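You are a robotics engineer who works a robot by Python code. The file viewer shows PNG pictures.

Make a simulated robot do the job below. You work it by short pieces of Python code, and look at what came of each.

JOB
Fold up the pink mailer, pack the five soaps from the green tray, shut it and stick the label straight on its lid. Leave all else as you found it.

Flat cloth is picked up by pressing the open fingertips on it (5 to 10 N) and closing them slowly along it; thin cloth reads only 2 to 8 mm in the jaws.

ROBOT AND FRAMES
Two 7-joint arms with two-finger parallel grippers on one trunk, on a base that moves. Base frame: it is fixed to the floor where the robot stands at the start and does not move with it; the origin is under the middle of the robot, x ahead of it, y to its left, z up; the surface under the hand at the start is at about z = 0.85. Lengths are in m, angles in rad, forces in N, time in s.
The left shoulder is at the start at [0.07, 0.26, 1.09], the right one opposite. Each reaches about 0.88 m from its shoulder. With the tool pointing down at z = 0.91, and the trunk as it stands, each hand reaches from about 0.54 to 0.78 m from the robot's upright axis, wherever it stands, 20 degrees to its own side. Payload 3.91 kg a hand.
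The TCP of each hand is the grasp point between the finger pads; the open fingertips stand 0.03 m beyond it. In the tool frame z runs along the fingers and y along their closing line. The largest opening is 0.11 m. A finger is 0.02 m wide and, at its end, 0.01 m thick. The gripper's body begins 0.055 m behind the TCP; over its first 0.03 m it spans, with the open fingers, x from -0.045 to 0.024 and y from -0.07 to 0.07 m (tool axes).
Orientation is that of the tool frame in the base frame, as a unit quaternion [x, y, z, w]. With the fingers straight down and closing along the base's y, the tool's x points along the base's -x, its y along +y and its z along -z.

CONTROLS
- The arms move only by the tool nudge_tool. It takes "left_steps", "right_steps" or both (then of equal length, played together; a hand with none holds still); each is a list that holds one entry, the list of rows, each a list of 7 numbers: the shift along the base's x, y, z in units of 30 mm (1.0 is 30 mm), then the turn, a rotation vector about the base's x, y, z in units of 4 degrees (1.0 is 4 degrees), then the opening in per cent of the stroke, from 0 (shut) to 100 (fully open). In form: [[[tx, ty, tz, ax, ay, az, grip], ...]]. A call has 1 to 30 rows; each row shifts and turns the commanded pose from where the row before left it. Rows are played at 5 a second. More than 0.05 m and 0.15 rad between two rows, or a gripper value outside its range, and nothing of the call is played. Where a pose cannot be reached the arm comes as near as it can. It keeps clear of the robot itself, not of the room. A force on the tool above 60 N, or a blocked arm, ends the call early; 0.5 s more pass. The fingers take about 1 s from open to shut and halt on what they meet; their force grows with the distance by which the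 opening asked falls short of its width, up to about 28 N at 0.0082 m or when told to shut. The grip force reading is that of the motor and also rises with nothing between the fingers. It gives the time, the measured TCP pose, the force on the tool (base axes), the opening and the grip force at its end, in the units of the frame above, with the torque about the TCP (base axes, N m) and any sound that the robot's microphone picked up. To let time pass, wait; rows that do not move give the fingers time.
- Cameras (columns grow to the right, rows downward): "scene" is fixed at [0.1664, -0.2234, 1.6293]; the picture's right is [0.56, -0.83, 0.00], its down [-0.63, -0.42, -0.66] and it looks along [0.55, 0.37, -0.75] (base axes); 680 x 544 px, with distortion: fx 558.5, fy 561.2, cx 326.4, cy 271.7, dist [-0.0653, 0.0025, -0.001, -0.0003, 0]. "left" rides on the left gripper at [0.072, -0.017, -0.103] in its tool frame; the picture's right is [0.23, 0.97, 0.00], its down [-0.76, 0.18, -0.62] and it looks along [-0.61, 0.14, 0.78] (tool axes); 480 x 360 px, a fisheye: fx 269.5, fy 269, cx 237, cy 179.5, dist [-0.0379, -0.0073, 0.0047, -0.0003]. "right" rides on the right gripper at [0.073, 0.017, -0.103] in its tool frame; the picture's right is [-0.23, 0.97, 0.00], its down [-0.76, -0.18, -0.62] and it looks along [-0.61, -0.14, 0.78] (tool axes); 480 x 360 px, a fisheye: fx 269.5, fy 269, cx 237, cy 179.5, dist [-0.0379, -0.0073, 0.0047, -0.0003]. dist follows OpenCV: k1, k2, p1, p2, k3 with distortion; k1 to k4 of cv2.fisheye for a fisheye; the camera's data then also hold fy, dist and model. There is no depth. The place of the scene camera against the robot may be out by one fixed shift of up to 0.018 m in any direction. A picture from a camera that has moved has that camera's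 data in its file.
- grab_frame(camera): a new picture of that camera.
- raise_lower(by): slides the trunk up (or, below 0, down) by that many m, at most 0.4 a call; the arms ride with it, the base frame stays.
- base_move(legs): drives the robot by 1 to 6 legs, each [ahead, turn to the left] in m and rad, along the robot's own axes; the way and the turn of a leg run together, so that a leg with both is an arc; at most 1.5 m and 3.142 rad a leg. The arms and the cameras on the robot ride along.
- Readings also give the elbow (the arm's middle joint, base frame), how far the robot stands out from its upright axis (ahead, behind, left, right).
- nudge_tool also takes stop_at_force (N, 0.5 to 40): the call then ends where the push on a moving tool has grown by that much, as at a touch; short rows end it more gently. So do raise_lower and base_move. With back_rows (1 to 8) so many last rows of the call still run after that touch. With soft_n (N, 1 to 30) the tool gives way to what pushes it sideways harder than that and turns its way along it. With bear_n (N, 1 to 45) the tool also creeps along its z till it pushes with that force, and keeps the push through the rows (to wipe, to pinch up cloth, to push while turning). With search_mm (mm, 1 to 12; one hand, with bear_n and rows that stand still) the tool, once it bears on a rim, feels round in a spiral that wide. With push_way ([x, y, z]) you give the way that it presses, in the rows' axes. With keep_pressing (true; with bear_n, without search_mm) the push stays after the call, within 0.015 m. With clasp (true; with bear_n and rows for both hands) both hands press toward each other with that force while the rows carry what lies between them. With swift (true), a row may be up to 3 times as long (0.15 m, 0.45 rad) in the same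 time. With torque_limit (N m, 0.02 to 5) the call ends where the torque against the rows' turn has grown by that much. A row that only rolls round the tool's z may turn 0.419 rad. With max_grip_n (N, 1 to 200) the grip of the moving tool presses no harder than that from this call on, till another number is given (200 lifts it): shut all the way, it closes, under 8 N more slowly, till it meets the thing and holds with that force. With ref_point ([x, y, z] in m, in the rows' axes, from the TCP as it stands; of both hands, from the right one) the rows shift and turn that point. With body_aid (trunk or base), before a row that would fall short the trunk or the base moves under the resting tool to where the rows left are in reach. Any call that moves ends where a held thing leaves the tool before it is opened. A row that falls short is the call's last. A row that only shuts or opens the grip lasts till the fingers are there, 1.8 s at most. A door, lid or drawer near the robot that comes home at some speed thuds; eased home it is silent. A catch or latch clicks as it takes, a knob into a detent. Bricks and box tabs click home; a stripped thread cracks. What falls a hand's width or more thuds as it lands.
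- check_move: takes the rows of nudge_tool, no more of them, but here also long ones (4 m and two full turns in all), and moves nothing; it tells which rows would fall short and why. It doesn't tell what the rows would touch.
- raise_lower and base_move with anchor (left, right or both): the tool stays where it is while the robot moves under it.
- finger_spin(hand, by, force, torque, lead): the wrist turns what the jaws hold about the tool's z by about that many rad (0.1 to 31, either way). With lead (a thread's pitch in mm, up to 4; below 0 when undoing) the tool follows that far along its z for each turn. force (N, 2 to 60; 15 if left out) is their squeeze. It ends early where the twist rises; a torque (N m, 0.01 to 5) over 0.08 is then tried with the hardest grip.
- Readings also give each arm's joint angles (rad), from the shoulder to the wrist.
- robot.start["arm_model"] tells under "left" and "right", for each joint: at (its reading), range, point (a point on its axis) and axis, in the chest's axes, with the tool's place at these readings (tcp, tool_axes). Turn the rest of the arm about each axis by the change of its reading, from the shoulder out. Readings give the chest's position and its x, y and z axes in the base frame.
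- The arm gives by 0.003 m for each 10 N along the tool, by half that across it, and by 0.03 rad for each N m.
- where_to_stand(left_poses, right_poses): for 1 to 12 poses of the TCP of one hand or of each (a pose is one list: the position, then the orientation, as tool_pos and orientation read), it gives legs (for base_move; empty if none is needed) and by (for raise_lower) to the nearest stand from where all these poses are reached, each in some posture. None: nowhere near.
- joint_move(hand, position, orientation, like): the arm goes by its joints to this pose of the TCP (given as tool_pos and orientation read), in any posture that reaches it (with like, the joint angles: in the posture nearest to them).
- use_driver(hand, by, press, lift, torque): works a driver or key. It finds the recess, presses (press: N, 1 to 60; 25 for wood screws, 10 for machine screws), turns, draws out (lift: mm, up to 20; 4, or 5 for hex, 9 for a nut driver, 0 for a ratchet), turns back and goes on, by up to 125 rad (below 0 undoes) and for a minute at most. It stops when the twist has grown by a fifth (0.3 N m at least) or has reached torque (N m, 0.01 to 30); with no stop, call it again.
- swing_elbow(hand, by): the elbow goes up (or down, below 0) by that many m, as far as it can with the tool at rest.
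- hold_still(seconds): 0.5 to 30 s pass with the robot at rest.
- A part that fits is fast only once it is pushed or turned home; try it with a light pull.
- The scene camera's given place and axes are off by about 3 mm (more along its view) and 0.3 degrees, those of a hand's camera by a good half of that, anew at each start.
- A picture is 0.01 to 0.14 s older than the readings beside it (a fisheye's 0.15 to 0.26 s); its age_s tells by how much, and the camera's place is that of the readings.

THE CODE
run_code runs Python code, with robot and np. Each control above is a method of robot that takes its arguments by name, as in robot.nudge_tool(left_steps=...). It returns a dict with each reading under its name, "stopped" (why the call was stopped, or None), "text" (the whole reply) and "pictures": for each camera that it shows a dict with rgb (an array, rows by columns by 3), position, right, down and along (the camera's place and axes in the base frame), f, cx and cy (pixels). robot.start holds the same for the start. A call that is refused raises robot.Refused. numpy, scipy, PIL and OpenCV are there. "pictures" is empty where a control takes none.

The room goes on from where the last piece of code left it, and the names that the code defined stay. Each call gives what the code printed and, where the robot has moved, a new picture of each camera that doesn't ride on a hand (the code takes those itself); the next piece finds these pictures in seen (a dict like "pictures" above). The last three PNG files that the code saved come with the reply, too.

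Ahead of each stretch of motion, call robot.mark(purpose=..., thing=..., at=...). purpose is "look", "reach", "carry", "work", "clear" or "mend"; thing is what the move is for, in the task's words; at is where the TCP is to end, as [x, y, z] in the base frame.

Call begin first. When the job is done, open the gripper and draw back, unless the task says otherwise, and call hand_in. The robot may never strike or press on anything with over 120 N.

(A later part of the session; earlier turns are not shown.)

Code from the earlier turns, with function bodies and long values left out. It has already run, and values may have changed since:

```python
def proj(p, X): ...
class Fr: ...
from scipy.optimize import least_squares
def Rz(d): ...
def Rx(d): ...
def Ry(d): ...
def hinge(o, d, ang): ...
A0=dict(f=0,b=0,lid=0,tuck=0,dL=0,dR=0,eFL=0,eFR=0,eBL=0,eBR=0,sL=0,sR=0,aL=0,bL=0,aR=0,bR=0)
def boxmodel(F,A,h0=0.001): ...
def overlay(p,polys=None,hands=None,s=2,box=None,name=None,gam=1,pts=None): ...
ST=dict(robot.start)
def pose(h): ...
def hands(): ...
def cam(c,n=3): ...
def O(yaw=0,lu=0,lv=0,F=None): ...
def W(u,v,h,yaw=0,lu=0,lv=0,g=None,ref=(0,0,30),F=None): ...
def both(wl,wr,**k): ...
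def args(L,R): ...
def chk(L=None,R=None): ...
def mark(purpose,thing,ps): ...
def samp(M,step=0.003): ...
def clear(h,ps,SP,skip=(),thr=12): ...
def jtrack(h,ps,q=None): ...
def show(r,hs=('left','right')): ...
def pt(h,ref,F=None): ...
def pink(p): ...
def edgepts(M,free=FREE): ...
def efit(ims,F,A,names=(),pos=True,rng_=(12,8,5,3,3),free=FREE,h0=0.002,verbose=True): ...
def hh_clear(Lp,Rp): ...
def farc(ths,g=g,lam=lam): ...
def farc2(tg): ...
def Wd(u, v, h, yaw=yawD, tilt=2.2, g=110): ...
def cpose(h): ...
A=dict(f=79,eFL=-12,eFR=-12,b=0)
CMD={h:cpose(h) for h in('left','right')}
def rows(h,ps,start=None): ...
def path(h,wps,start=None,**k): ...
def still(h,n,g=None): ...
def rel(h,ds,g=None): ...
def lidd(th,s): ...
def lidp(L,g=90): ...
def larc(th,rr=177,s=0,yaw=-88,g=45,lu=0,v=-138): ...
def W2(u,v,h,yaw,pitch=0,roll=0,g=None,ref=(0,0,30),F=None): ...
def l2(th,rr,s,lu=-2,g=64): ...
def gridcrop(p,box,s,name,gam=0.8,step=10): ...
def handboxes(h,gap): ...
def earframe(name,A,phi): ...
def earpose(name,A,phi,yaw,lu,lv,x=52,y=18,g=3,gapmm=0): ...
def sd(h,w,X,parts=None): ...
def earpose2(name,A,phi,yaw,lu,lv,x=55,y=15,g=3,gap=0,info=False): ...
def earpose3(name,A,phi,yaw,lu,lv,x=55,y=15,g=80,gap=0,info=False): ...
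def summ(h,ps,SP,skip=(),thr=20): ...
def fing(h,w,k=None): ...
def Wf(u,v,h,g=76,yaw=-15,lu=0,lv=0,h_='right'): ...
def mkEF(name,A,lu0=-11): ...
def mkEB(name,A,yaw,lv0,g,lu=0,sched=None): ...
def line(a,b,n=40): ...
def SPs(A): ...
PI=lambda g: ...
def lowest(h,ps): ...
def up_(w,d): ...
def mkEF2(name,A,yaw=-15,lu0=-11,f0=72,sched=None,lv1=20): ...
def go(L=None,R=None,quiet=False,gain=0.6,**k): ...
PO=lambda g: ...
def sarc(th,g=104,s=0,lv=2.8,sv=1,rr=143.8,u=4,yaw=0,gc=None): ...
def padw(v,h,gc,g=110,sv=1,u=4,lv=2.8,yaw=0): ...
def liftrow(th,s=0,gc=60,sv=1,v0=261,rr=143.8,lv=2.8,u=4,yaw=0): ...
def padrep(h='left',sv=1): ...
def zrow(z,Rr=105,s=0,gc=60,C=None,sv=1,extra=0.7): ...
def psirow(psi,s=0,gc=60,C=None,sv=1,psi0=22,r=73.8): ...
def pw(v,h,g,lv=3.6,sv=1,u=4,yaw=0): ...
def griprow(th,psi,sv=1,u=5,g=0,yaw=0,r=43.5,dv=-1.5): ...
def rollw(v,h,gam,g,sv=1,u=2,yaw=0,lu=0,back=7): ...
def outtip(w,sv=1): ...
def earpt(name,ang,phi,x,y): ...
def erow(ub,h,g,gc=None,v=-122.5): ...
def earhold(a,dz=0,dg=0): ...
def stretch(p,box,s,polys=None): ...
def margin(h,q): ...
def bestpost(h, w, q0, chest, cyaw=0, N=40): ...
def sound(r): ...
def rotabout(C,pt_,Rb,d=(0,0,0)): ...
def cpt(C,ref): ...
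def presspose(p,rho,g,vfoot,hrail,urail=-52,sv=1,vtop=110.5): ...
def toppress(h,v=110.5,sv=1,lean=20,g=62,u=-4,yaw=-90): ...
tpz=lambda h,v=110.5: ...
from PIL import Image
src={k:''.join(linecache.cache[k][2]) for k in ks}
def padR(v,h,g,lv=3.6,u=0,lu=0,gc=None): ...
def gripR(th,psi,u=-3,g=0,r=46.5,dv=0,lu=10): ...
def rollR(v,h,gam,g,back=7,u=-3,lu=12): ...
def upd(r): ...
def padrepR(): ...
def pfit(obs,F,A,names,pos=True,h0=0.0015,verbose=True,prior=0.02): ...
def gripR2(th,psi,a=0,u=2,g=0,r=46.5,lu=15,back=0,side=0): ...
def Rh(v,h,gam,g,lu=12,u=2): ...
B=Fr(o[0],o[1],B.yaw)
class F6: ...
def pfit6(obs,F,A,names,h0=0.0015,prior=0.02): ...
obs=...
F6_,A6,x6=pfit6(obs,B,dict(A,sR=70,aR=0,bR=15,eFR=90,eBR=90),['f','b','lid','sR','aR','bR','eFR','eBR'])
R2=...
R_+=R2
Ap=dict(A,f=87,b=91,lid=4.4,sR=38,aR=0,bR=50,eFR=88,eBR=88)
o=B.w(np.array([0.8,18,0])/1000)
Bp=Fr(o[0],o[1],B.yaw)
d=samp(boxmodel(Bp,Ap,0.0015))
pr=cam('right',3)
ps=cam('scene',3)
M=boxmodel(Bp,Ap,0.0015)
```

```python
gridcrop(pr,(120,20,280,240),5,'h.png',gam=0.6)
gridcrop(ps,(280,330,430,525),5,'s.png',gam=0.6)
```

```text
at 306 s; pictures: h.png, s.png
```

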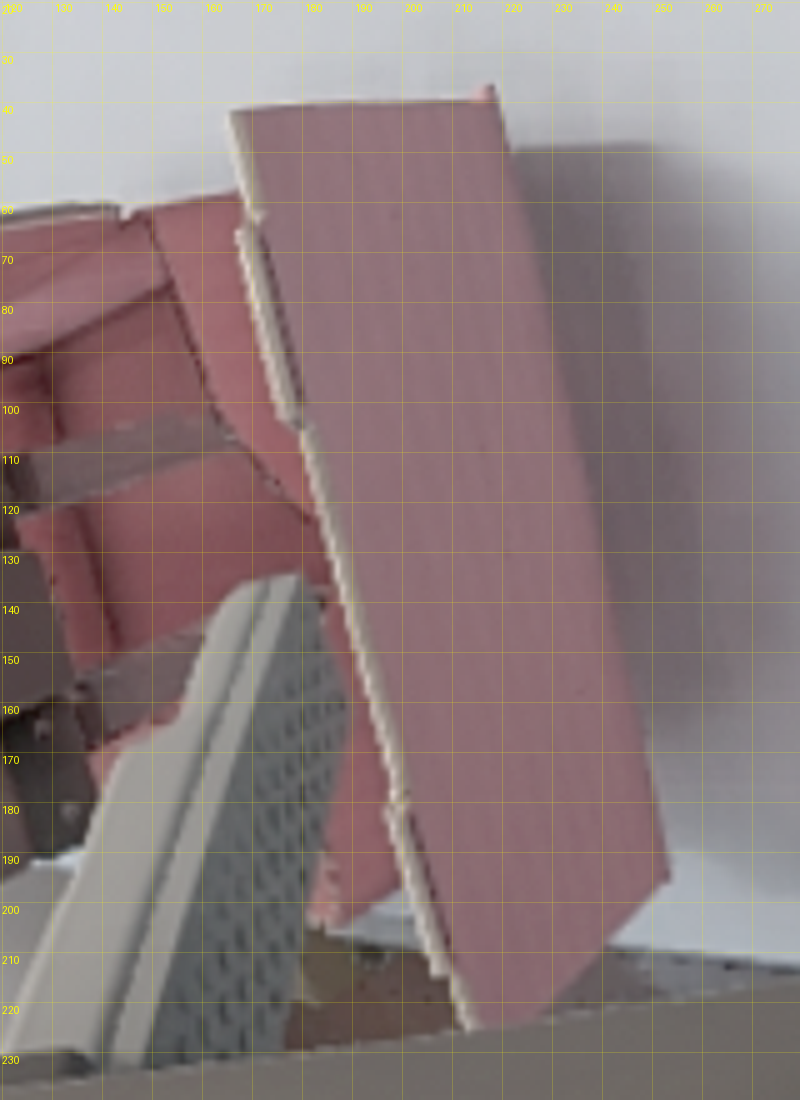

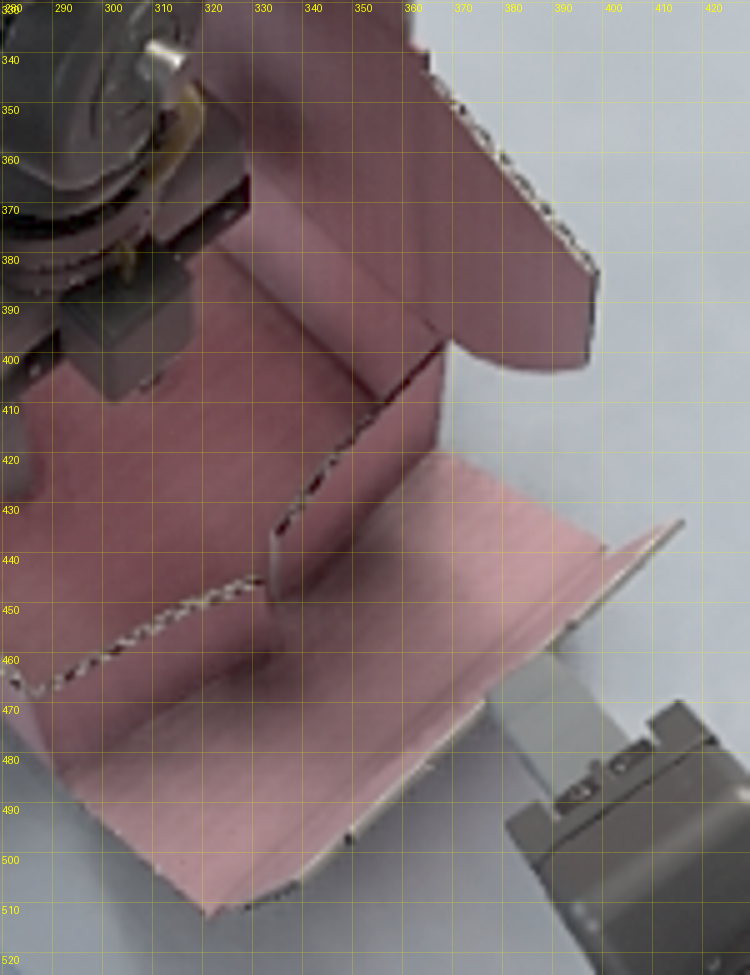

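```python
obs=[(ps,('f',5),(286.5,468)),(ps,('f',1),(190.5,358)),(ps,('sR',0),(292.5,486)),(ps,('sR',1),(321.5,513)),(ps,('sR',2),(401,439)),(ps,('sR',3),(367,419)),(ps,('iR',1),(339,506)),(ps,('iR',10),(416,433.5)),(ps,('dR',6),(399,384.5)),(ps,('eBR',5),(369,397.5)),(ps,('eFR',3),(332,445.5)),(ps,('eBR',3),(334.5,437)),
     (pr,('iR',10),(166.5,42)),(pr,('sR',2),(217.5,37)),(pr,('iR',0),(253,195)),(pr,('eBR',5),(149,61.5)),(pr,('eBR',4),(164,104)),(pr,('iR',3),(207,214))]
B6,A6=pfit(obs,Bp,dict(Ap,sR=30,bR=40),['f','b','lid','sR','aR','bR','eFR','eBR'])
M=boxmodel(B6,A6,0.0015)
overlay(pr,M,None,2,None,'h.png',gam=0.7)
overlay(ps,M,None,3,(170,220,480,524),'s.png',gam=0.7)
B=B6; A=A6
for k in('dR','iR','sR','lid'): print(k,(B.l(M[k])*1000).round(0).tolist())
print(pt('right',(0,-28,30)),pt('right',(0,-38,30)),pt('right',(0,28,30)),pt('left',(0,0,30)))
```

```text
off [-1.1  4.6  0. ] dyaw 0.53 {'f': np.float64(87.8), 'b': np.float64(90.2), 'lid': np.float64(5.1), 'sR': np.float64(28.7), 'aR': np.float64(28.1), 'bR': np.float64(14.8), 'eFR': np.float64(79.1), 'eBR': np.float64(86.7)} res [[-0.2, -0.6], [-1.6, -0.6], [-0.3, 0.5], [0.1, -1.3], [-1.4, -0.2], [0.5, 1.2], [-0.0, -0.8], [-0.0, -1.3], [0.3, 0.4], [-0.2, -0.0], [0.2, -0.1], [0.2, -1.6], [-0.4, -0.6], [0.7, 1.0], [0.2, 1.0], [2.1, -0.2], [1.9, -0.2], [2.5, -0.3]]
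dR [[75.0, -107.0, 70.0], [74.0, -122.0, 74.0], [73.0, -136.0, 87.0], [71.0, -152.0, 107.0], [69.0, -163.0, 127.0], [68.0, -166.0, 144.0], [64.0, -166.0, 184.0], [62.0, -106.0, 206.0]]
iR [[-72.0, -182.0, 41.0], [-68.0, -203.0, 104.0], [-52.0, -203.0, 104.0], [-51.0, -204.0, 106.0], [-27.0, -204.0, 106.0], [-26.0, -203.0, 104.0], [26.0, -203.0, 104.0], [27.0, -204.0, 106.0], [51.0, -204.0, 106.0], [52.0, -203.0, 104.0], [68.0, -203.0, 104.0], [72.0, -182.0, 41.0]]
sR [[-74.0, -117.0, 1.0], [-75.0, -178.0, 35.0], [74.0, -178.0, 35.0], [75.0, -116.0, 1.0]]
lid [[75.0, -106.0, 69.0], [61.0, -106.0, 214.0], [61.0, 107.0, 214.0], [75.0, 107.0, 69.0]]
[  -0.39202455 -214.76987761  112.97820447] [  -0.34408121 -207.13175983  119.43241691] [  -0.66050722 -257.54333718   76.83461481] [ -0.11890106 -31.3266413    3.00047997]
at 306 s; pictures: h.png, s.png
```

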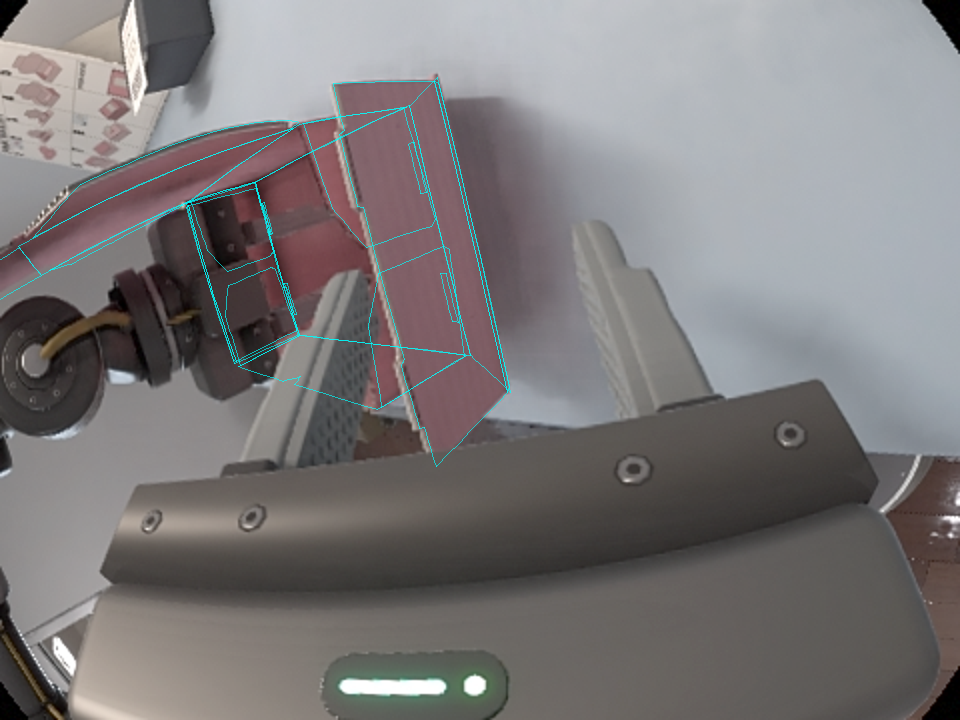

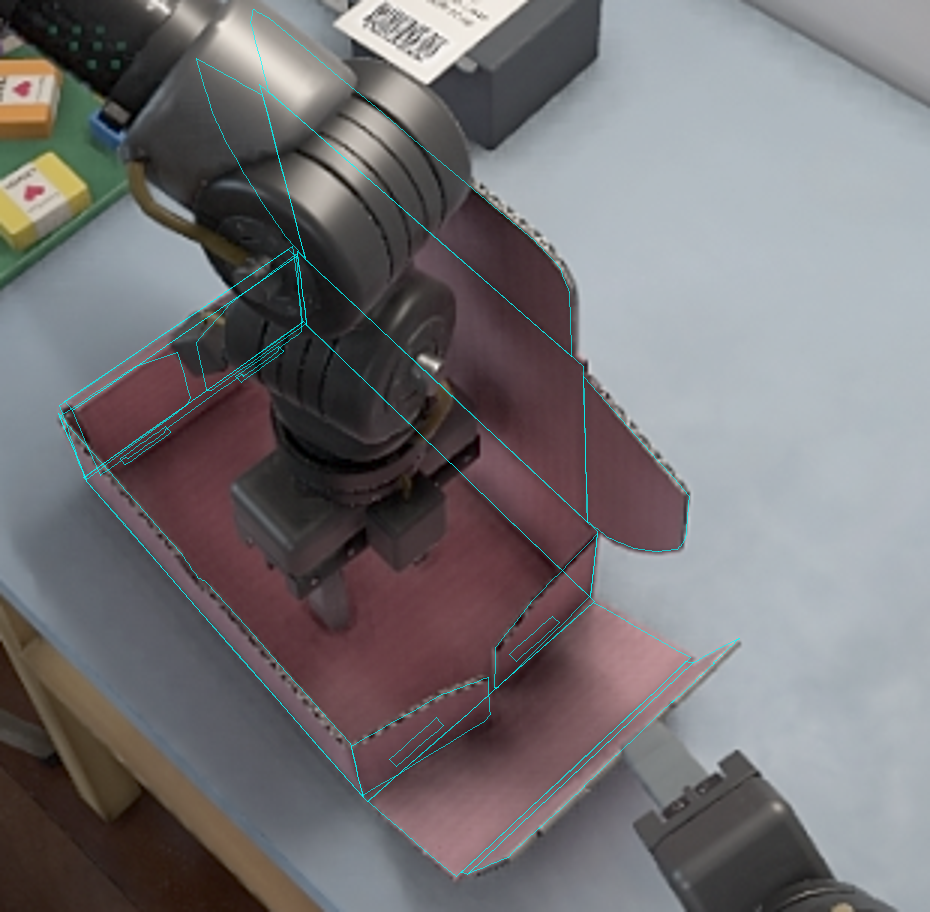

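```python
CMD['left']=cpose('left')
wl=[W(0,-28,9,-90,0,0,g=42),W(1,5,11,-90,0,0,g=42),W(2,28,6,-90,0,0,g=42)]
L_=path('left',wl,v=0.02)
print(len(L_),summ('left',L_,SPs(A),thr=15))
assert 'every row' in chk(L=L_)['text']
mark('reach','floor of the pink mailer',L_)
r=go(L=L_,quiet=True); show(r,['left'])
if not r.get('stopped') and np.linalg.norm(ST['left_wrist_force'])<5:
    C=CMD['left']; P=cpt(C,(0,0,30))+[26,0,0]
    L_=[(*rotabout(C,P,Ry(a)),42) for a in(0,0,0,0,1.5,3.5,5,5)]
    mark('work','hold the floor of the pink mailer, lid kept back',L_)
    r=go(L=L_,bear_n=20,keep_pressing=True)
pr=cam('right',3); ps=cam('scene',3)
M=boxmodel(B,dict(A,b=86),0.0015)
overlay(pr,M,None,2,None,'h.png',gam=0.7)
overlay(ps,M,None,3,(170,220,480,524),'s.png',gam=0.7)
```

```text
6 {'base': (3.2, 'tip', 0), 'lid': (9.0, 'body2', 5), 'tuck': (8.2, 'wrist', 4)}
check 6 rows: every row is in reach
left vs plan [ 0.4  1.7 -0.7]
L tip[ 2.5 29.8  5.3] yaw -90.3 lu 0.2 lv -0.0 gap 42.2 gf 0.0 F[-0.4  0.  -1.2] T[-0.03 -0.05  0.  ] q[ 1.52  0.18 -2.1   1.65 -1.04 -0.09  1.21]
  | stops so far: 1, the hardest at 68 N
t 307.5 chest z 1.3056
left vs plan [-1.3  0.2 -9.3]
L tip[ 1.6 29.7  4.6] yaw -90.1 lu -3.9 lv -0.1 gap 41.6 gf 0.0 F[-1.7  2.3 20.3] T[ 0.08 -0.44  0.08] q[ 1.52  0.16 -2.09  1.56 -1.07  0.01  1.16]
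R tip[  -0.5 -237.2   94.6] yaw 164.9 lu 23.3 lv -37.6 gap 56.1 gf 0.0 F[-0.2 -0.   0.1] T[ 0.01 -0.01  0.01] q[ 1.2   0.96 -1.84  2.37 -0.38 -0.72 -0.43]
  | left_still pressing with: 20
  | stops so far: 1, the hardest at 68 N
t 309.2 chest z 1.3062
at 309 s; pictures: scene, h.png, s.png
```

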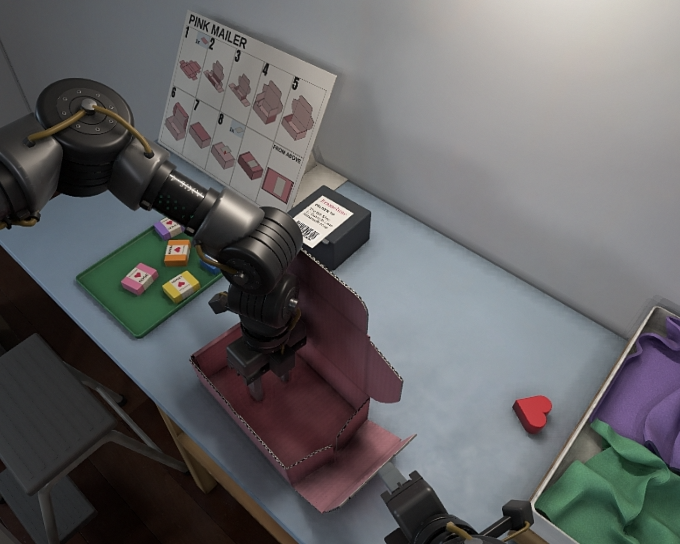

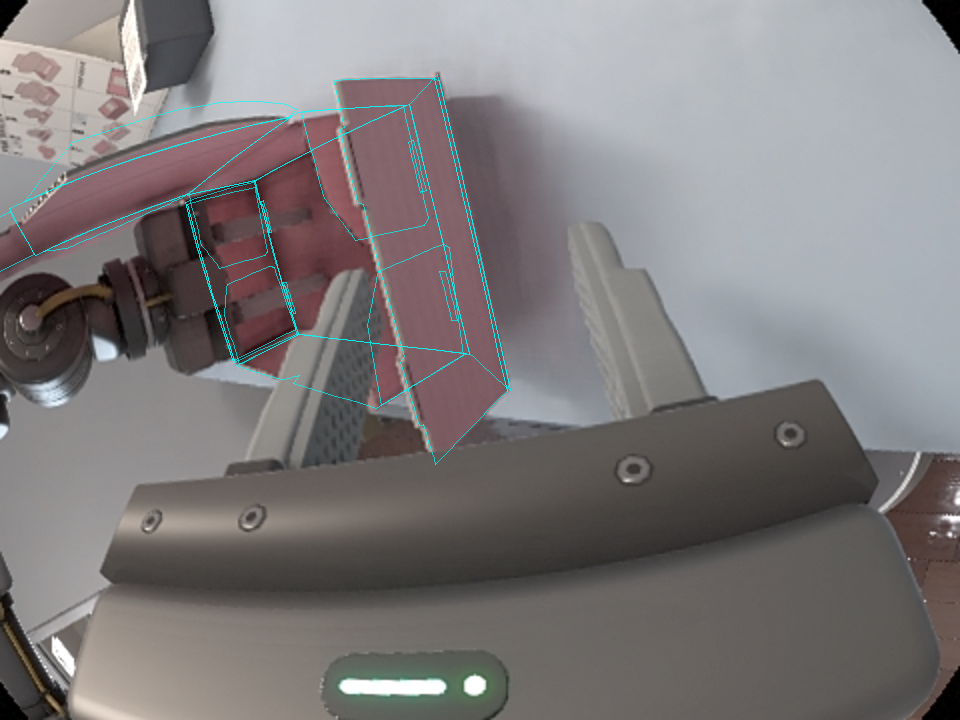

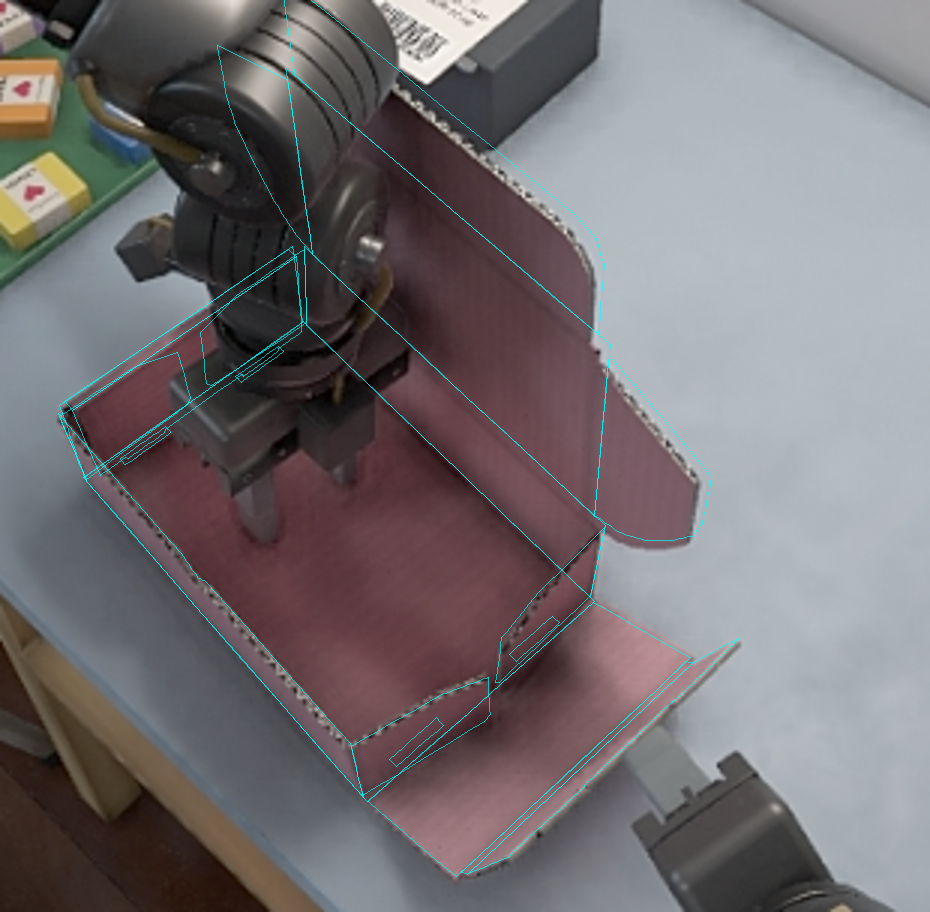

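```python
C=CMD['left']; P=pt('left',(0,0,30))+[26,0,0]
L_=[(*rotabout(C,P,Ry(a)),42) for a in(1.5,3,3)]
r=go(L=L_,bear_n=20,keep_pressing=True,quiet=True); show(r,['left'])
RR=[(217,108,43,56,7,18),(216,92,44,56,7,18),(204,85,45,56,7,18),(188,88,45,56,7,18),(171,93,45,56,7,18),(154,97,45,56,7,18),(140,100,45,56,7,18)]
R_=[rollR(v,h,gm,g,bk,u=2,lu=lu) for v,h,gm,g,bk,lu in RR]
print(cpt(CMD['right'],(0,-35,30)),lowest('right',R_).min(),jtrack('right',R_),summ('right',R_,SPs(dict(A,b=86)),thr=25,skip=('iR','sR','aR')))
assert 'every row' in chk(R=R_)['text']
mark('work','roll the right side wall of the pink mailer over its ears',R_)
r=go(R=R_,gain=0); CMD['right']=R_[-1][:2]
pr=cam('right',3); ps=cam('scene',3)
M=boxmodel(B,dict(A,b=86,sR=57,aR=10,bR=50,eFR=88,eBR=88),0.0015)
overlay(pr,M,None,2,None,'h.png',gam=0.7)
overlay(ps,M,None,3,(170,220,480,524),'s.png',gam=0.7)
```

```text
left vs plan [ 0.9 -0.2 -0.5]
L tip[ 2.4 29.5  5.9] yaw -90.1 lu -6.8 lv -0.1 gap 41.3 gf 0.0 F[-1.3  2.4 21.9] T[ 0.04 -0.48  0.03] q[ 1.52  0.14 -2.09  1.5  -1.09  0.09  1.13]
  | left_still pressing with: 20
  | stops so far: 1, the hardest at 68 N
t 310.0 chest z 1.3061
[  -0.05944938 -209.08970878  117.69776495] 31.2 (array([ 1.09,  0.79, -1.8 ,  2.24, -0.24, -0.75, -0.51]), np.float64(0.0)) {}
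check 7 rows: every row is in reach
right vs plan [-0.1 -1.  -0.6]
L tip[ 2.3 29.5  5.8] yaw -90.1 lu -6.8 lv -0.1 gap 41.3 gf 0.1 F[-0.5  2.9 21.6] T[ 0.12 -0.48  0.01] q[ 1.51  0.14 -2.09  1.5  -1.09  0.09  1.13]
R tip[   2.  -165.9   74.5] yaw 163.0 lu 24.7 lv -41.9 gap 56.1 gf 0.1 F[-0.1 -0.4  0.1] T[-0.    0.01 -0.01] q[ 1.09  0.78 -1.79  2.24 -0.25 -0.76 -0.51]
  | left_still pressing with: 20
  | stops so far: 1, the hardest at 68 N
t 311.9 chest z 1.3062
at 312 s; pictures: scene, h.png, s.png
```

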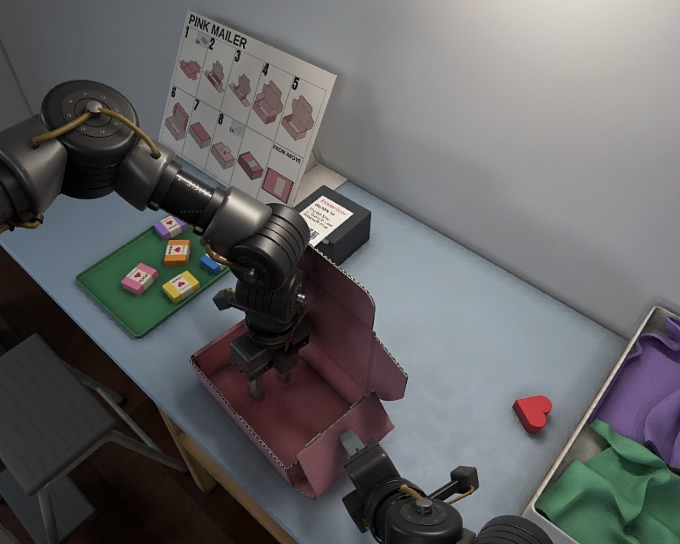

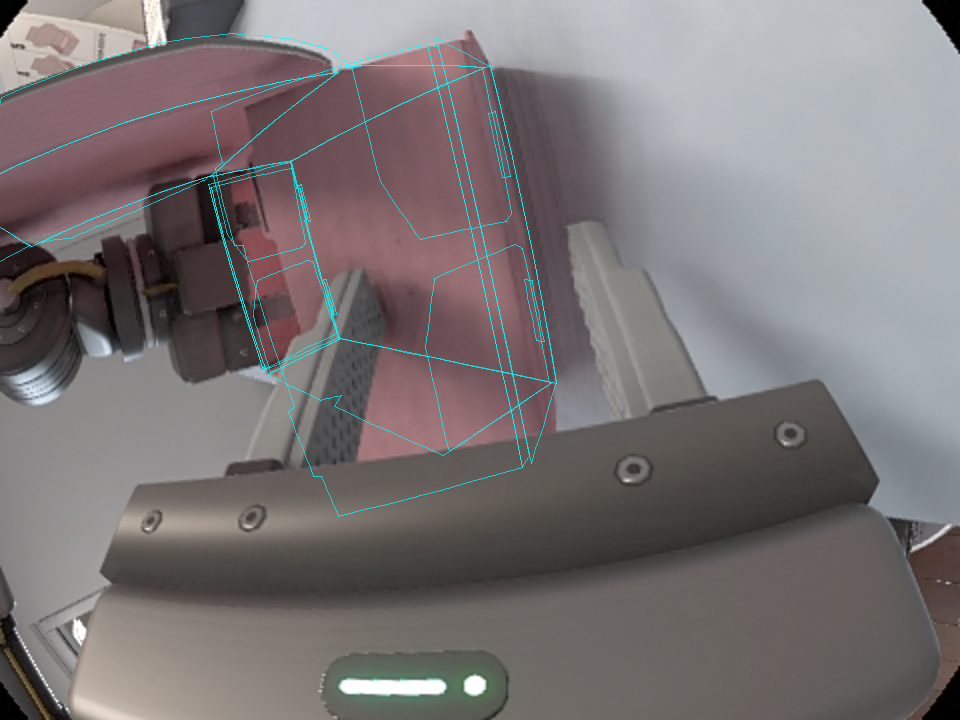

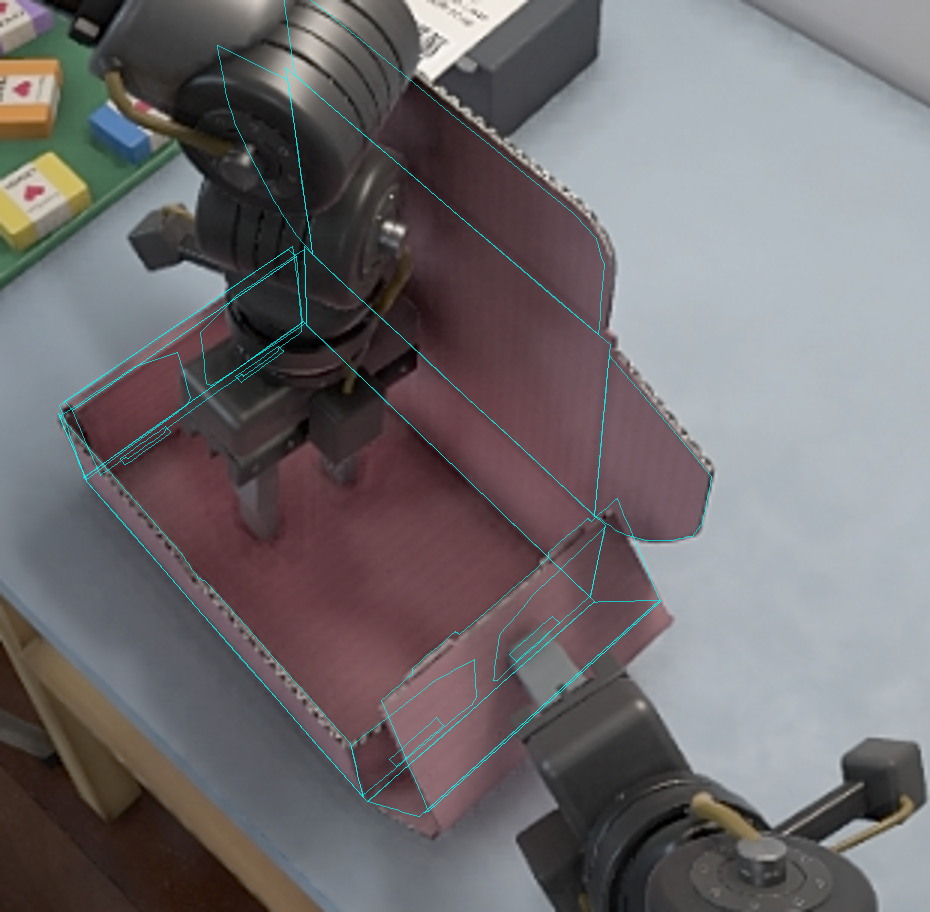

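```python
RR=[(132,99,51,51,7,18,2),(122,98,56,47,7,18,2),(109,98,52,47,7,18,2),(95,98,46,48,7,18,3),(83,95,41,50,7,18,3),(72,86,35,53,6,18,4),(66,73,28,54,4,19,5),(66,60,21,55,1,19,6),(69,47,15,51,0,20,7),(76,37,10,43,0,20,8),(86,29,6,33,0,20,8),(97,25,3,21,0,20,8),(106,24,1,12,0,20,8)]
ws=[rollR(v,h,gm,g,bk,u=u,lu=lu) for v,h,gm,g,bk,lu,u in RR]
gs=[w[2] for w in ws]; gs[8:]=[54,48,39,28,18]
R_=[(w[0],w[1],g) for w,g in zip(ws,gs)]
wf=Rh(113.2,22,0,10,lu=20,u=8)
R_+=[(wf[0],wf[1],g) for g in(10,0,0,0)]
Aup=dict(A,b=86,eFR=90,eBR=90)
print([cpt(w,(0,w[2]/2,30)).round(0)[1:].tolist() for w in ws])
print(lowest('right',R_).min(),jtrack('right',R_),summ('right',R_,SPs(Aup),thr=25,skip=('iR','sR','aR','eFR','eBR')),hh_clear(still('left',len(R_)),R_))
chk(R=R_);
```

```text
[[-169.0, 54.0], [-152.0, 53.0], [-142.0, 55.0], [-133.0, 58.0], [-126.0, 58.0], [-120.0, 52.0], [-117.0, 46.0], [-118.0, 40.0], [-118.0, 34.0], [-118.0, 30.0], [-119.0, 26.0], [-118.0, 24.0], [-118.0, 24.0]]
18.6 (array([ 1.42, -0.05, -1.97,  1.78, -1.4 , -0.53,  0.55]), np.float64(0.0001)) {'dR': (18.5, 'cam', 7), 'base': (17.1, 'tip', 14), 'lid': (20.2, 'cam', 13)} (np.float64(32.5), 'motor', 'body')
check 17 rows: every row is in reach
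at 312 s; pictures: scene
```

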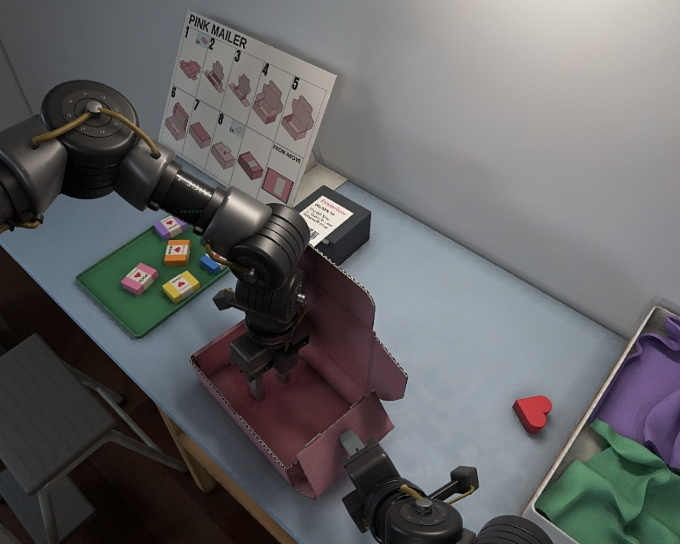

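```python
RR=[(132,99,51,48,7,18,2),(122,98,56,48,7,18,2),(109,98,52,48,7,18,2),(95,98,46,48,7,18,2),(84,95,41,48,7,17,2),(72,86,35,54,6,17,2),(66,73,28,54,4,16,2),(66,60,21,54,1,16,3),(69,47,15,51,0,15,3),(76,37,10,43,0,14,3),(86,29,6,33,0,14,3),(97,25,3,21,0,13,3),(106,24,1,12,0,13,3)]
ws=[rollR(v,h,gm,g,bk,u=u,lu=lu) for v,h,gm,g,bk,lu,u in RR]
gs=[w[2] for w in ws]; gs[8:]=[54,48,39,28,18]
R_=[(w[0],w[1],g) for w,g in zip(ws,gs)]
wf=Rh(113.2,22,0,10,lu=13,u=3)
R_+=[(wf[0],wf[1],g) for g in(10,0,0,0)]
print([cpt(w,(0,w[2]/2,30)).round(0)[1:].tolist() for w in ws])
q,e=jtrack('right',R_); print(q,bestpost('right',wf,q,np.array(ST['chest position']),N=25))
print(summ('right',R_,SPs(Aup),thr=25,skip=('iR','sR','aR','eFR','eBR')),hh_clear(still('left',len(R_)),R_))
assert 'every row' in chk(R=R_[:8])['text']
r=go(R=R_[:8],gain=0); CMD['right']=R_[7][:2]; Rrest=R_[8:]
pr=cam('right',3); ps=cam('scene',3)
M=boxmodel(B,dict(A,b=86,sR=90,aR=30,bR=85,eFR=90,eBR=90),0.0015)
overlay(pr,M,None,2,None,'h.png',gam=0.7)
overlay(ps,M,None,3,(170,220,480,524),'s.png',gam=0.7)
```

```text
[[-167.0, 56.0], [-153.0, 52.0], [-143.0, 55.0], [-133.0, 58.0], [-126.0, 59.0], [-121.0, 52.0], [-117.0, 46.0], [-117.0, 40.0], [-118.0, 34.0], [-118.0, 30.0], [-119.0, 26.0], [-118.0, 24.0], [-118.0, 24.0]]
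[ 1.44 -0.   -1.94  1.75 -1.33 -0.4   0.44] (np.float64(0.3286278025425655), array([ 1.57219491, -0.0728022 , -2.14610659,  1.78313021, -1.11675569,
       -0.31276384,  0.5125689 ]))
{'dR': (6.8, 'cam', 11), 'lid': (9.0, 'cam', 16), 'base': (18.3, 'tip', 16), 'tuck': (23.7, 'cam', 16)} (np.float64(32.7), 'motor', 'body')
check 8 rows: every row is in reach
right vs plan [-0.7 -0.9 -0. ]
L tip[ 2.5 29.5  5.8] yaw -90.1 lu -6.5 lv -0.0 gap 41.2 gf 0.0 F[-1.1  2.3 20.8] T[ 0.09 -0.47  0.04] q[ 1.51  0.14 -2.09  1.5  -1.09  0.09  1.13]
R tip[  2.  -93.6  50.7] yaw 174.0 lu 16.8 lv -19.9 gap 54.1 gf 1.7 F[-0.5 -1.8  2.7] T[-0.06  0.02  0.  ] q[ 1.4   0.21 -1.88  2.   -1.08 -0.68  0.38]
  | left_still pressing with: 20
  | stops so far: 1, the hardest at 68 N
t 314.0 chest z 1.3057
at 314 s; pictures: scene, h.png, s.png
```

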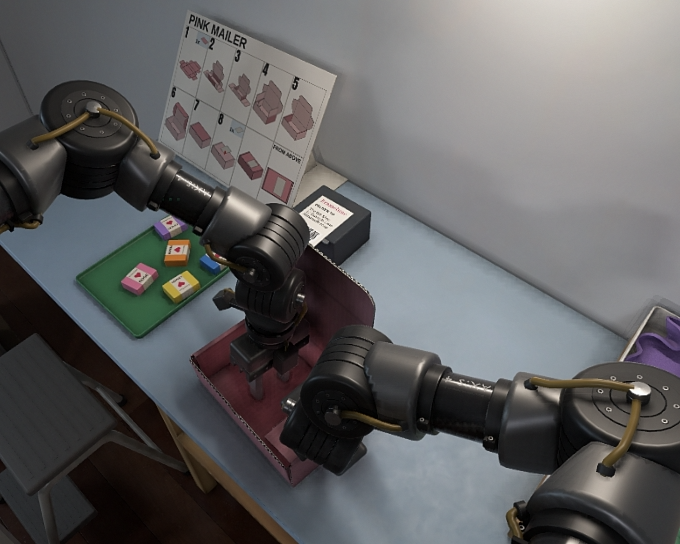

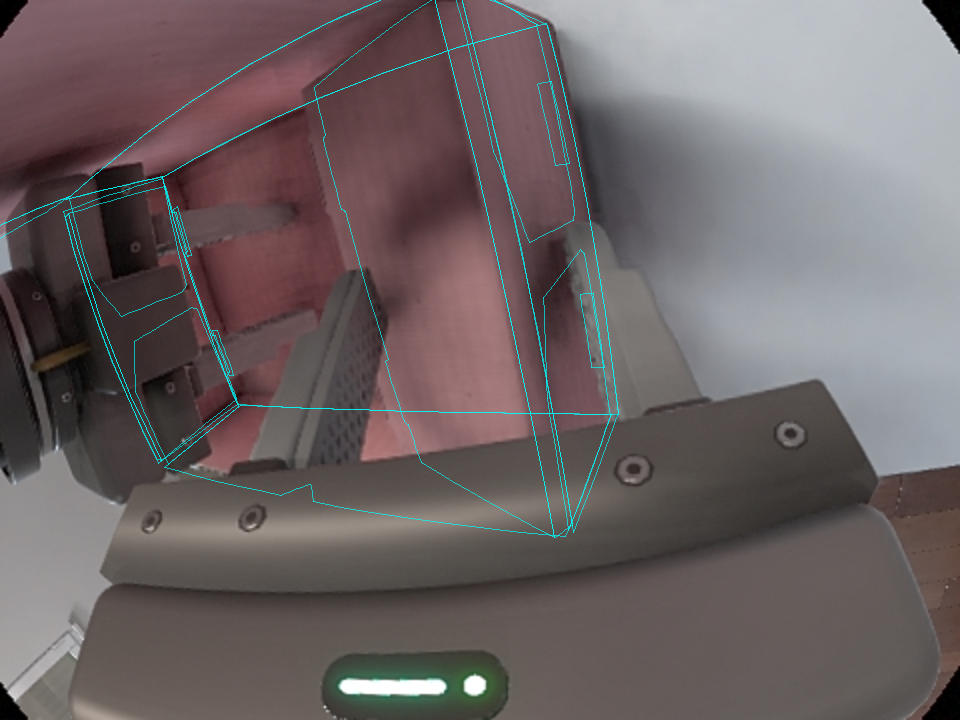

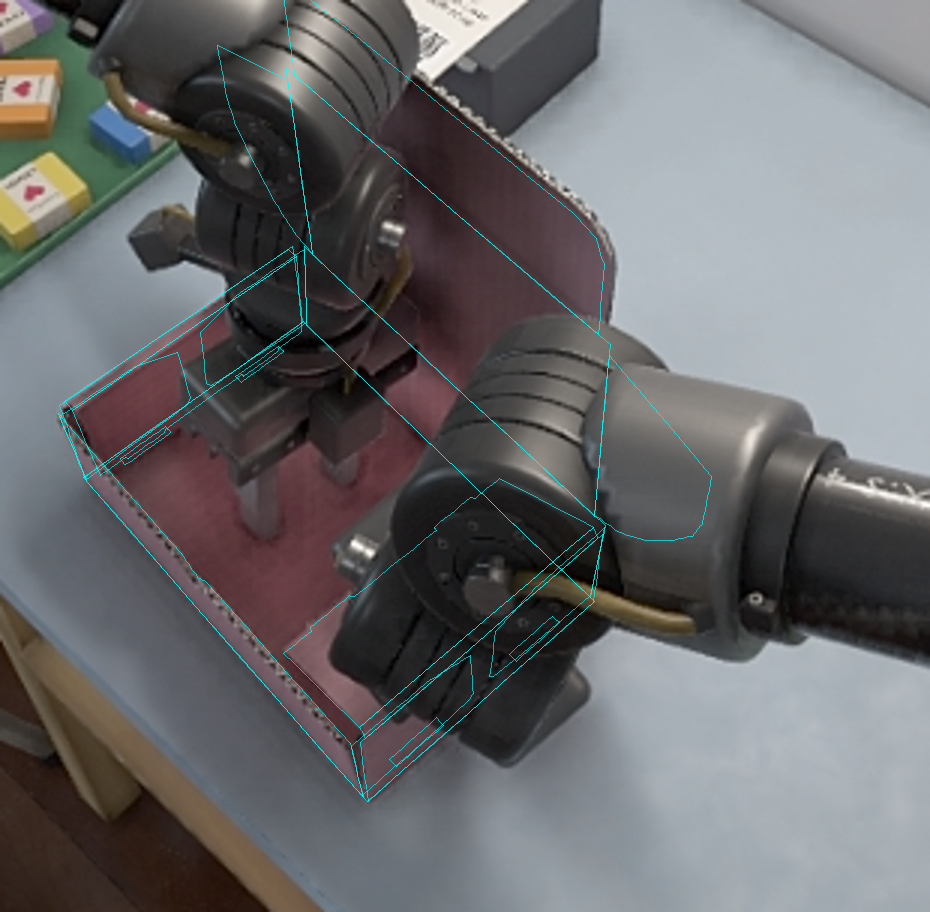

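```python
assert 'every row' in chk(R=Rrest)['text']
r=go(R=Rrest,gain=0)
if not r.get('stopped'): CMD['right']=Rrest[-1][:2]
pr=cam('right',5); ps=cam('scene',3)
M=boxmodel(B,dict(A,b=86,sR=90,aR=60,bR=120,eFR=90,eBR=90),0.0015)
a=overlay(pr,None,None,4,(120,0,360,200),gam=0.6); b=overlay(pr,M,None,4,(120,0,360,200),gam=0.6)
Image.fromarray(np.hstack([np.array(a),np.array(b)])).save('h.png')
```

```text
check 9 rows: every row is in reach
right vs plan [-1.3  1.2  0.9]
L tip[ 2.4 29.4  5.8] yaw -90.1 lu -6.7 lv -0.0 gap 41.2 gf 0.0 F[-0.9  3.1 20.9] T[ 0.04 -0.46  0.02] q[ 1.51  0.13 -2.09  1.49 -1.09  0.08  1.13]
R tip[   1.4 -112.2   24. ] yaw 180.0 lu 13.3 lv 0.4 gap 8.4 gf 28.1 F[-2.1  0.4  3.3] T[ 0.08 -0.18 -0.15] q[ 1.5  -0.04 -2.04  1.77 -1.24 -0.36  0.48]
  | left_mean force: [-0.67, 2.33, 21.44]
  | left_still pressing with: 20
  | right_mean force: [-0.77, 1.22, 3.37]
  | stops so far: 1, the hardest at 68 N
t 316.3 chest z 1.3093
at 317 s; pictures: scene, h.png
```

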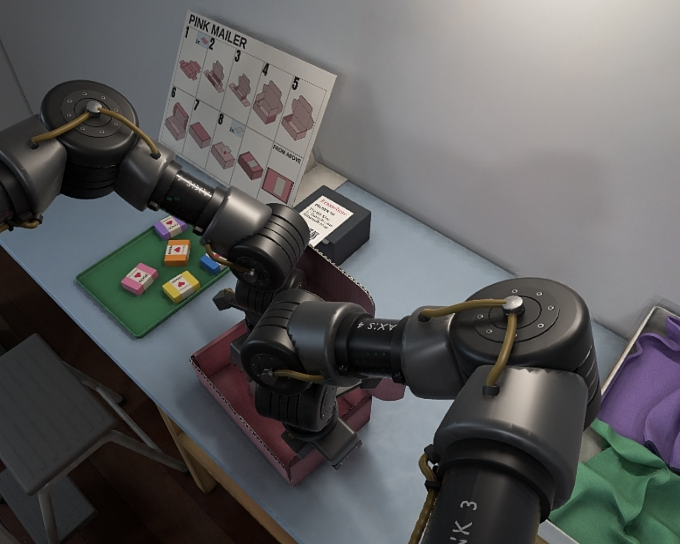

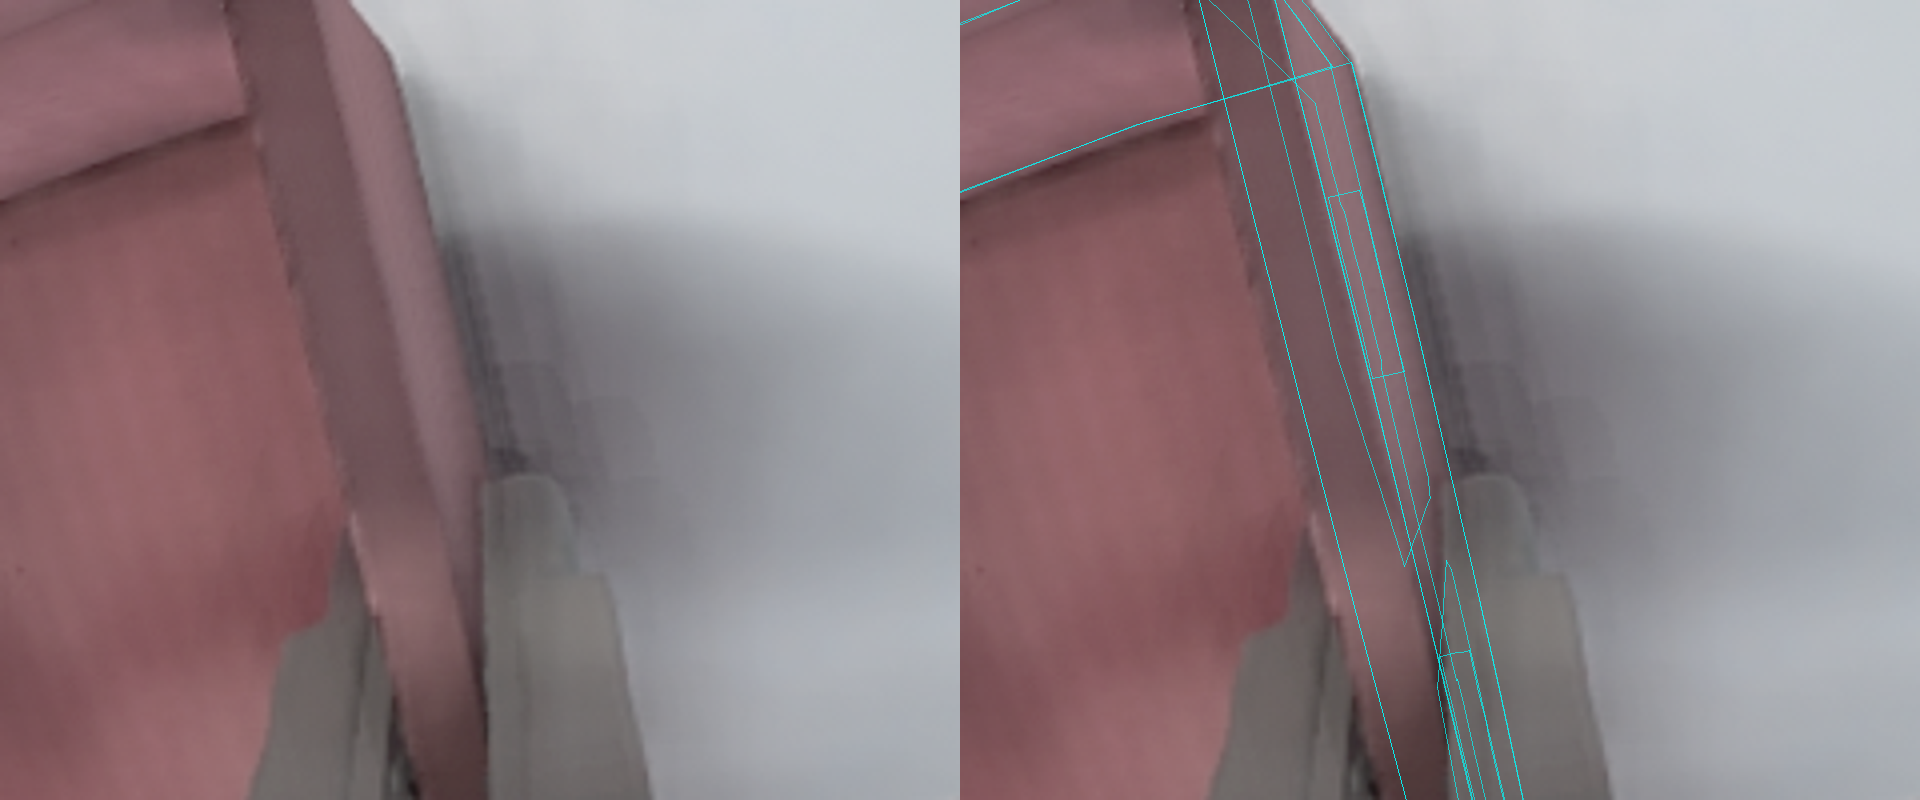

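```python
import re
for k in ['code106','code107','code108','code110','code111','code112','code113','code114','code115','code116','code118','code119','code120','code122','code123','code124','code126','code128','code131','code132']:
    print('##',k); print('\n'.join(l[:220] for l in src[k].split('\n') if re.search(r'go\(|mark\(|L_\s*\+?=|R_\s*\+?=|presspose\(|robot\.',l)))
```

```text
## code106
L_=[(CMD['left'][0],CMD['left'][1],14)]
L_+=path('left',[W(36,vL,25,-0.7,36,0,g=14)],start=L_[0],w=0.12)
mark('work','press the left tabs of the pink mailer into their slots',L_)
r=go(L=L_); sound(r)
## code107
L_=rel('left',[(0,0,-1)],0)+rel('left',[(0,0,-2),(0,0,-3)],0)
r=go(L=L_,max_grip_n=10,gain=0); sound(r)
L_=rel('left',[(0,0,-4),(0,0,-8),(0,0,-12),(0,0,-15),(0,0,-18),(0,0,-18),(0,0,-18)],0)
r=go(L=L_,gain=0); sound(r)
## code108
L_=rel('left',[(0,0.5,-0.5),(0,1,-1),(0,1,-2),(0,1,-3),(0,1,-3),(0,1,-3)],0)
r=go(L=L_,gain=0,max_grip_n=200); sound(r)
## code110
L_=path('left',[wa],n=4,ease=False)+[wa]*3
mark('mend','press the left tabs of the pink mailer into their slots',L_)
r=go(L=L_,gain=0,max_grip_n=14); sound(r)
## code111
L_=rel('left',[(0,0,-4),(0,0,-8),(0,0,-12),(0,0,-15),(0,0,-17),(0,0,-17),(0,0,-17)],0)
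mark('work','press the left tabs of the pink mailer into their slots',L_)
r=go(L=L_,gain=0); sound(r)
## code112
L_=path('left',[wa],n=3,ease=False)+[wa]*3
r=go(L=L_,gain=0,max_grip_n=4); sound(r)
## code113
L_=still('left',4,14)
r=go(L=L_,gain=0,max_grip_n=200); sound(r)
## code114
L_=rel('left',[(0,0,-3),(0,0,-6),(0,0,-6)],14)
r=go(L=L_,gain=0); sound(r); CMD['left']=L_[-1][:2]
L_=rel('left',[(0,0,-0.3),(0,0,-0.6),(0,0,-1),(0,0,-1.5),(0,0,-2),(0,0,-2),(0,0,-2)],0)
r=go(L=L_,gain=0,max_grip_n=6); sound(r); CMD['left']=L_[-1][:2]
## code115
L_=path('left',[wa],n=3,ease=False); L_=[(p,R,14) for p,R,g in L_]+[wa]*3
R_=still('right',2)+path('right',[wr],n=3,ease=False)+[wr]
R_=[(p,R,GR['right']) for p,R,g in R_]
mark('mend','press the left tabs of the pink mailer into their slots',L_)
r=go(L=L_,R=R_,gain=0,max_grip_n=200); sound(r)
## code116
L_=rel('left',[(0.5,0,-2),(1,0,-4),(1,0,-6),(1,0,-8),(1,0,-10),(1,0,-12),(1,0,-14),(1,0,-14),(1,0,-14)],0)
mark('work','press the left tabs of the pink mailer into their slots',L_)
r=go(L=L_,gain=0,max_grip_n=7); sound(r); CMD['left']=L_[-1][:2]
## code118
L_=rel('left',[(0,0,2),(0,0,3),(0,0,3),(0,0,2),(0,0,0),(0,0,-2),(0,0,-3),(0,0,-3),(0,0,-3)],10.2)
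R_=rel('right',[(0,0,-1),(0,0,-2),(0,0,-2.5)]+[(0,0,-2.5)]*6)
r=go(L=L_,R=R_,gain=0,max_grip_n=200); sound(r); CMD['left']=L_[-1][:2]
## code119
L_=rel('left',[(0,0,0),(0,0,0),(0,0,-2),(0,0,-4),(0,0,-5),(0,0,-5),(0,0,-5)],10.2)
R_=rel('right',[(0,0,-1),(0,0,-1.7)]+[(0,0,-1.7)]*5)
r=go(L=L_,R=R_,gain=0); sound(r); CMD['left']=L_[-1][:2]
## code120
L_=[(*rotabout(C,(-50,114,60),Rx(a),(0,dv,0)),g) for a,dv,g in((0.6,0.4,7),(1.2,0.8,7),(1.8,1.2,7),(2.4,1.5,7),(2.4,1.5,7),(2.4,1.5,7))]
r=go(L=L_,gain=0); sound(r); CMD['left']=L_[-1][:2]
## code122
L_=[(C[0]+np.array([0,0,0.008]),C[1],20),(C[0]+np.array([0,0,0.016]),C[1],38)]
w1=presspose(40,12,38,111,72,-47)[0]
L_+=path('left',[w1],start=L_[-1],n=4,ease=False)
L_+=[presspose(40,12,38,v,h,-47)[0] for v,h in((111.5,68),(111.5,63),(111.5,58),(111.5,54),(111.5,51),(111.5,51),(111.5,51))]
mark('work','press the left tabs of the pink mailer into their slots',L_)
r=go(L=L_,gain=0); sound(r); CMD['left']=L_[-1][:2]
## code123
L_=[presspose(40,12,38,v,h,-47)[0] for v,h in((113,51),(114.5,50),(115.5,48.5),(115.5,47),(115.5,47),(115.5,47))]
r=go(L=L_,gain=0); print(r['text']); CMD['left']=L_[-1][:2]
## code124
L_=[presspose(40,12,38,v,h,-47)[0] for v,h in((114,53),(112.5,61),(111.5,68),(111,74),(110.5,78),(110.5,78))]
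r=go(L=L_,gain=0); sound(r)
## code126
L_=[(C[0]+np.array([0,0,0.006]),C[1],38)]
wa=presspose(30,5,38,107,84,-38)[0]
L_+=path('left',[wa],start=L_[0],n=3,ease=False)+[wa]
mark('mend','left side wall of the pink mailer',L_)
r=go(L=L_); sound(r)
## code128
L_=path('left',[W(2,120,58,-3,24,-2,g=38),W(-10,110,93,-6,14,0,g=38),W(-12,66,93,-12,7,0,g=48),W(-8,54,55,-15,5,0,g=66),LH],v=0.03)
mark('reach','base of the pink mailer',L_)
r=go(L=L_); sound(r)
## code131
L_=path('left',[W(-6,62,60,-35,3,0,g=64),W(-4,90,96,-65,1,-9,g=62),tpz(88,109),tpz(79)],v=0.03,w=0.14)
mark('reach','top of the left side wall of the pink mailer',L_)
r=go(L=L_); sound(r)
## code132
mark('work','press the left tabs of the pink mailer into their slots',P_)
r=go(L=P_,gain=0); sound(r); CMD['left']=P_[-1][:2]
at 317 s; pictures: none, as the robot has not moved
```

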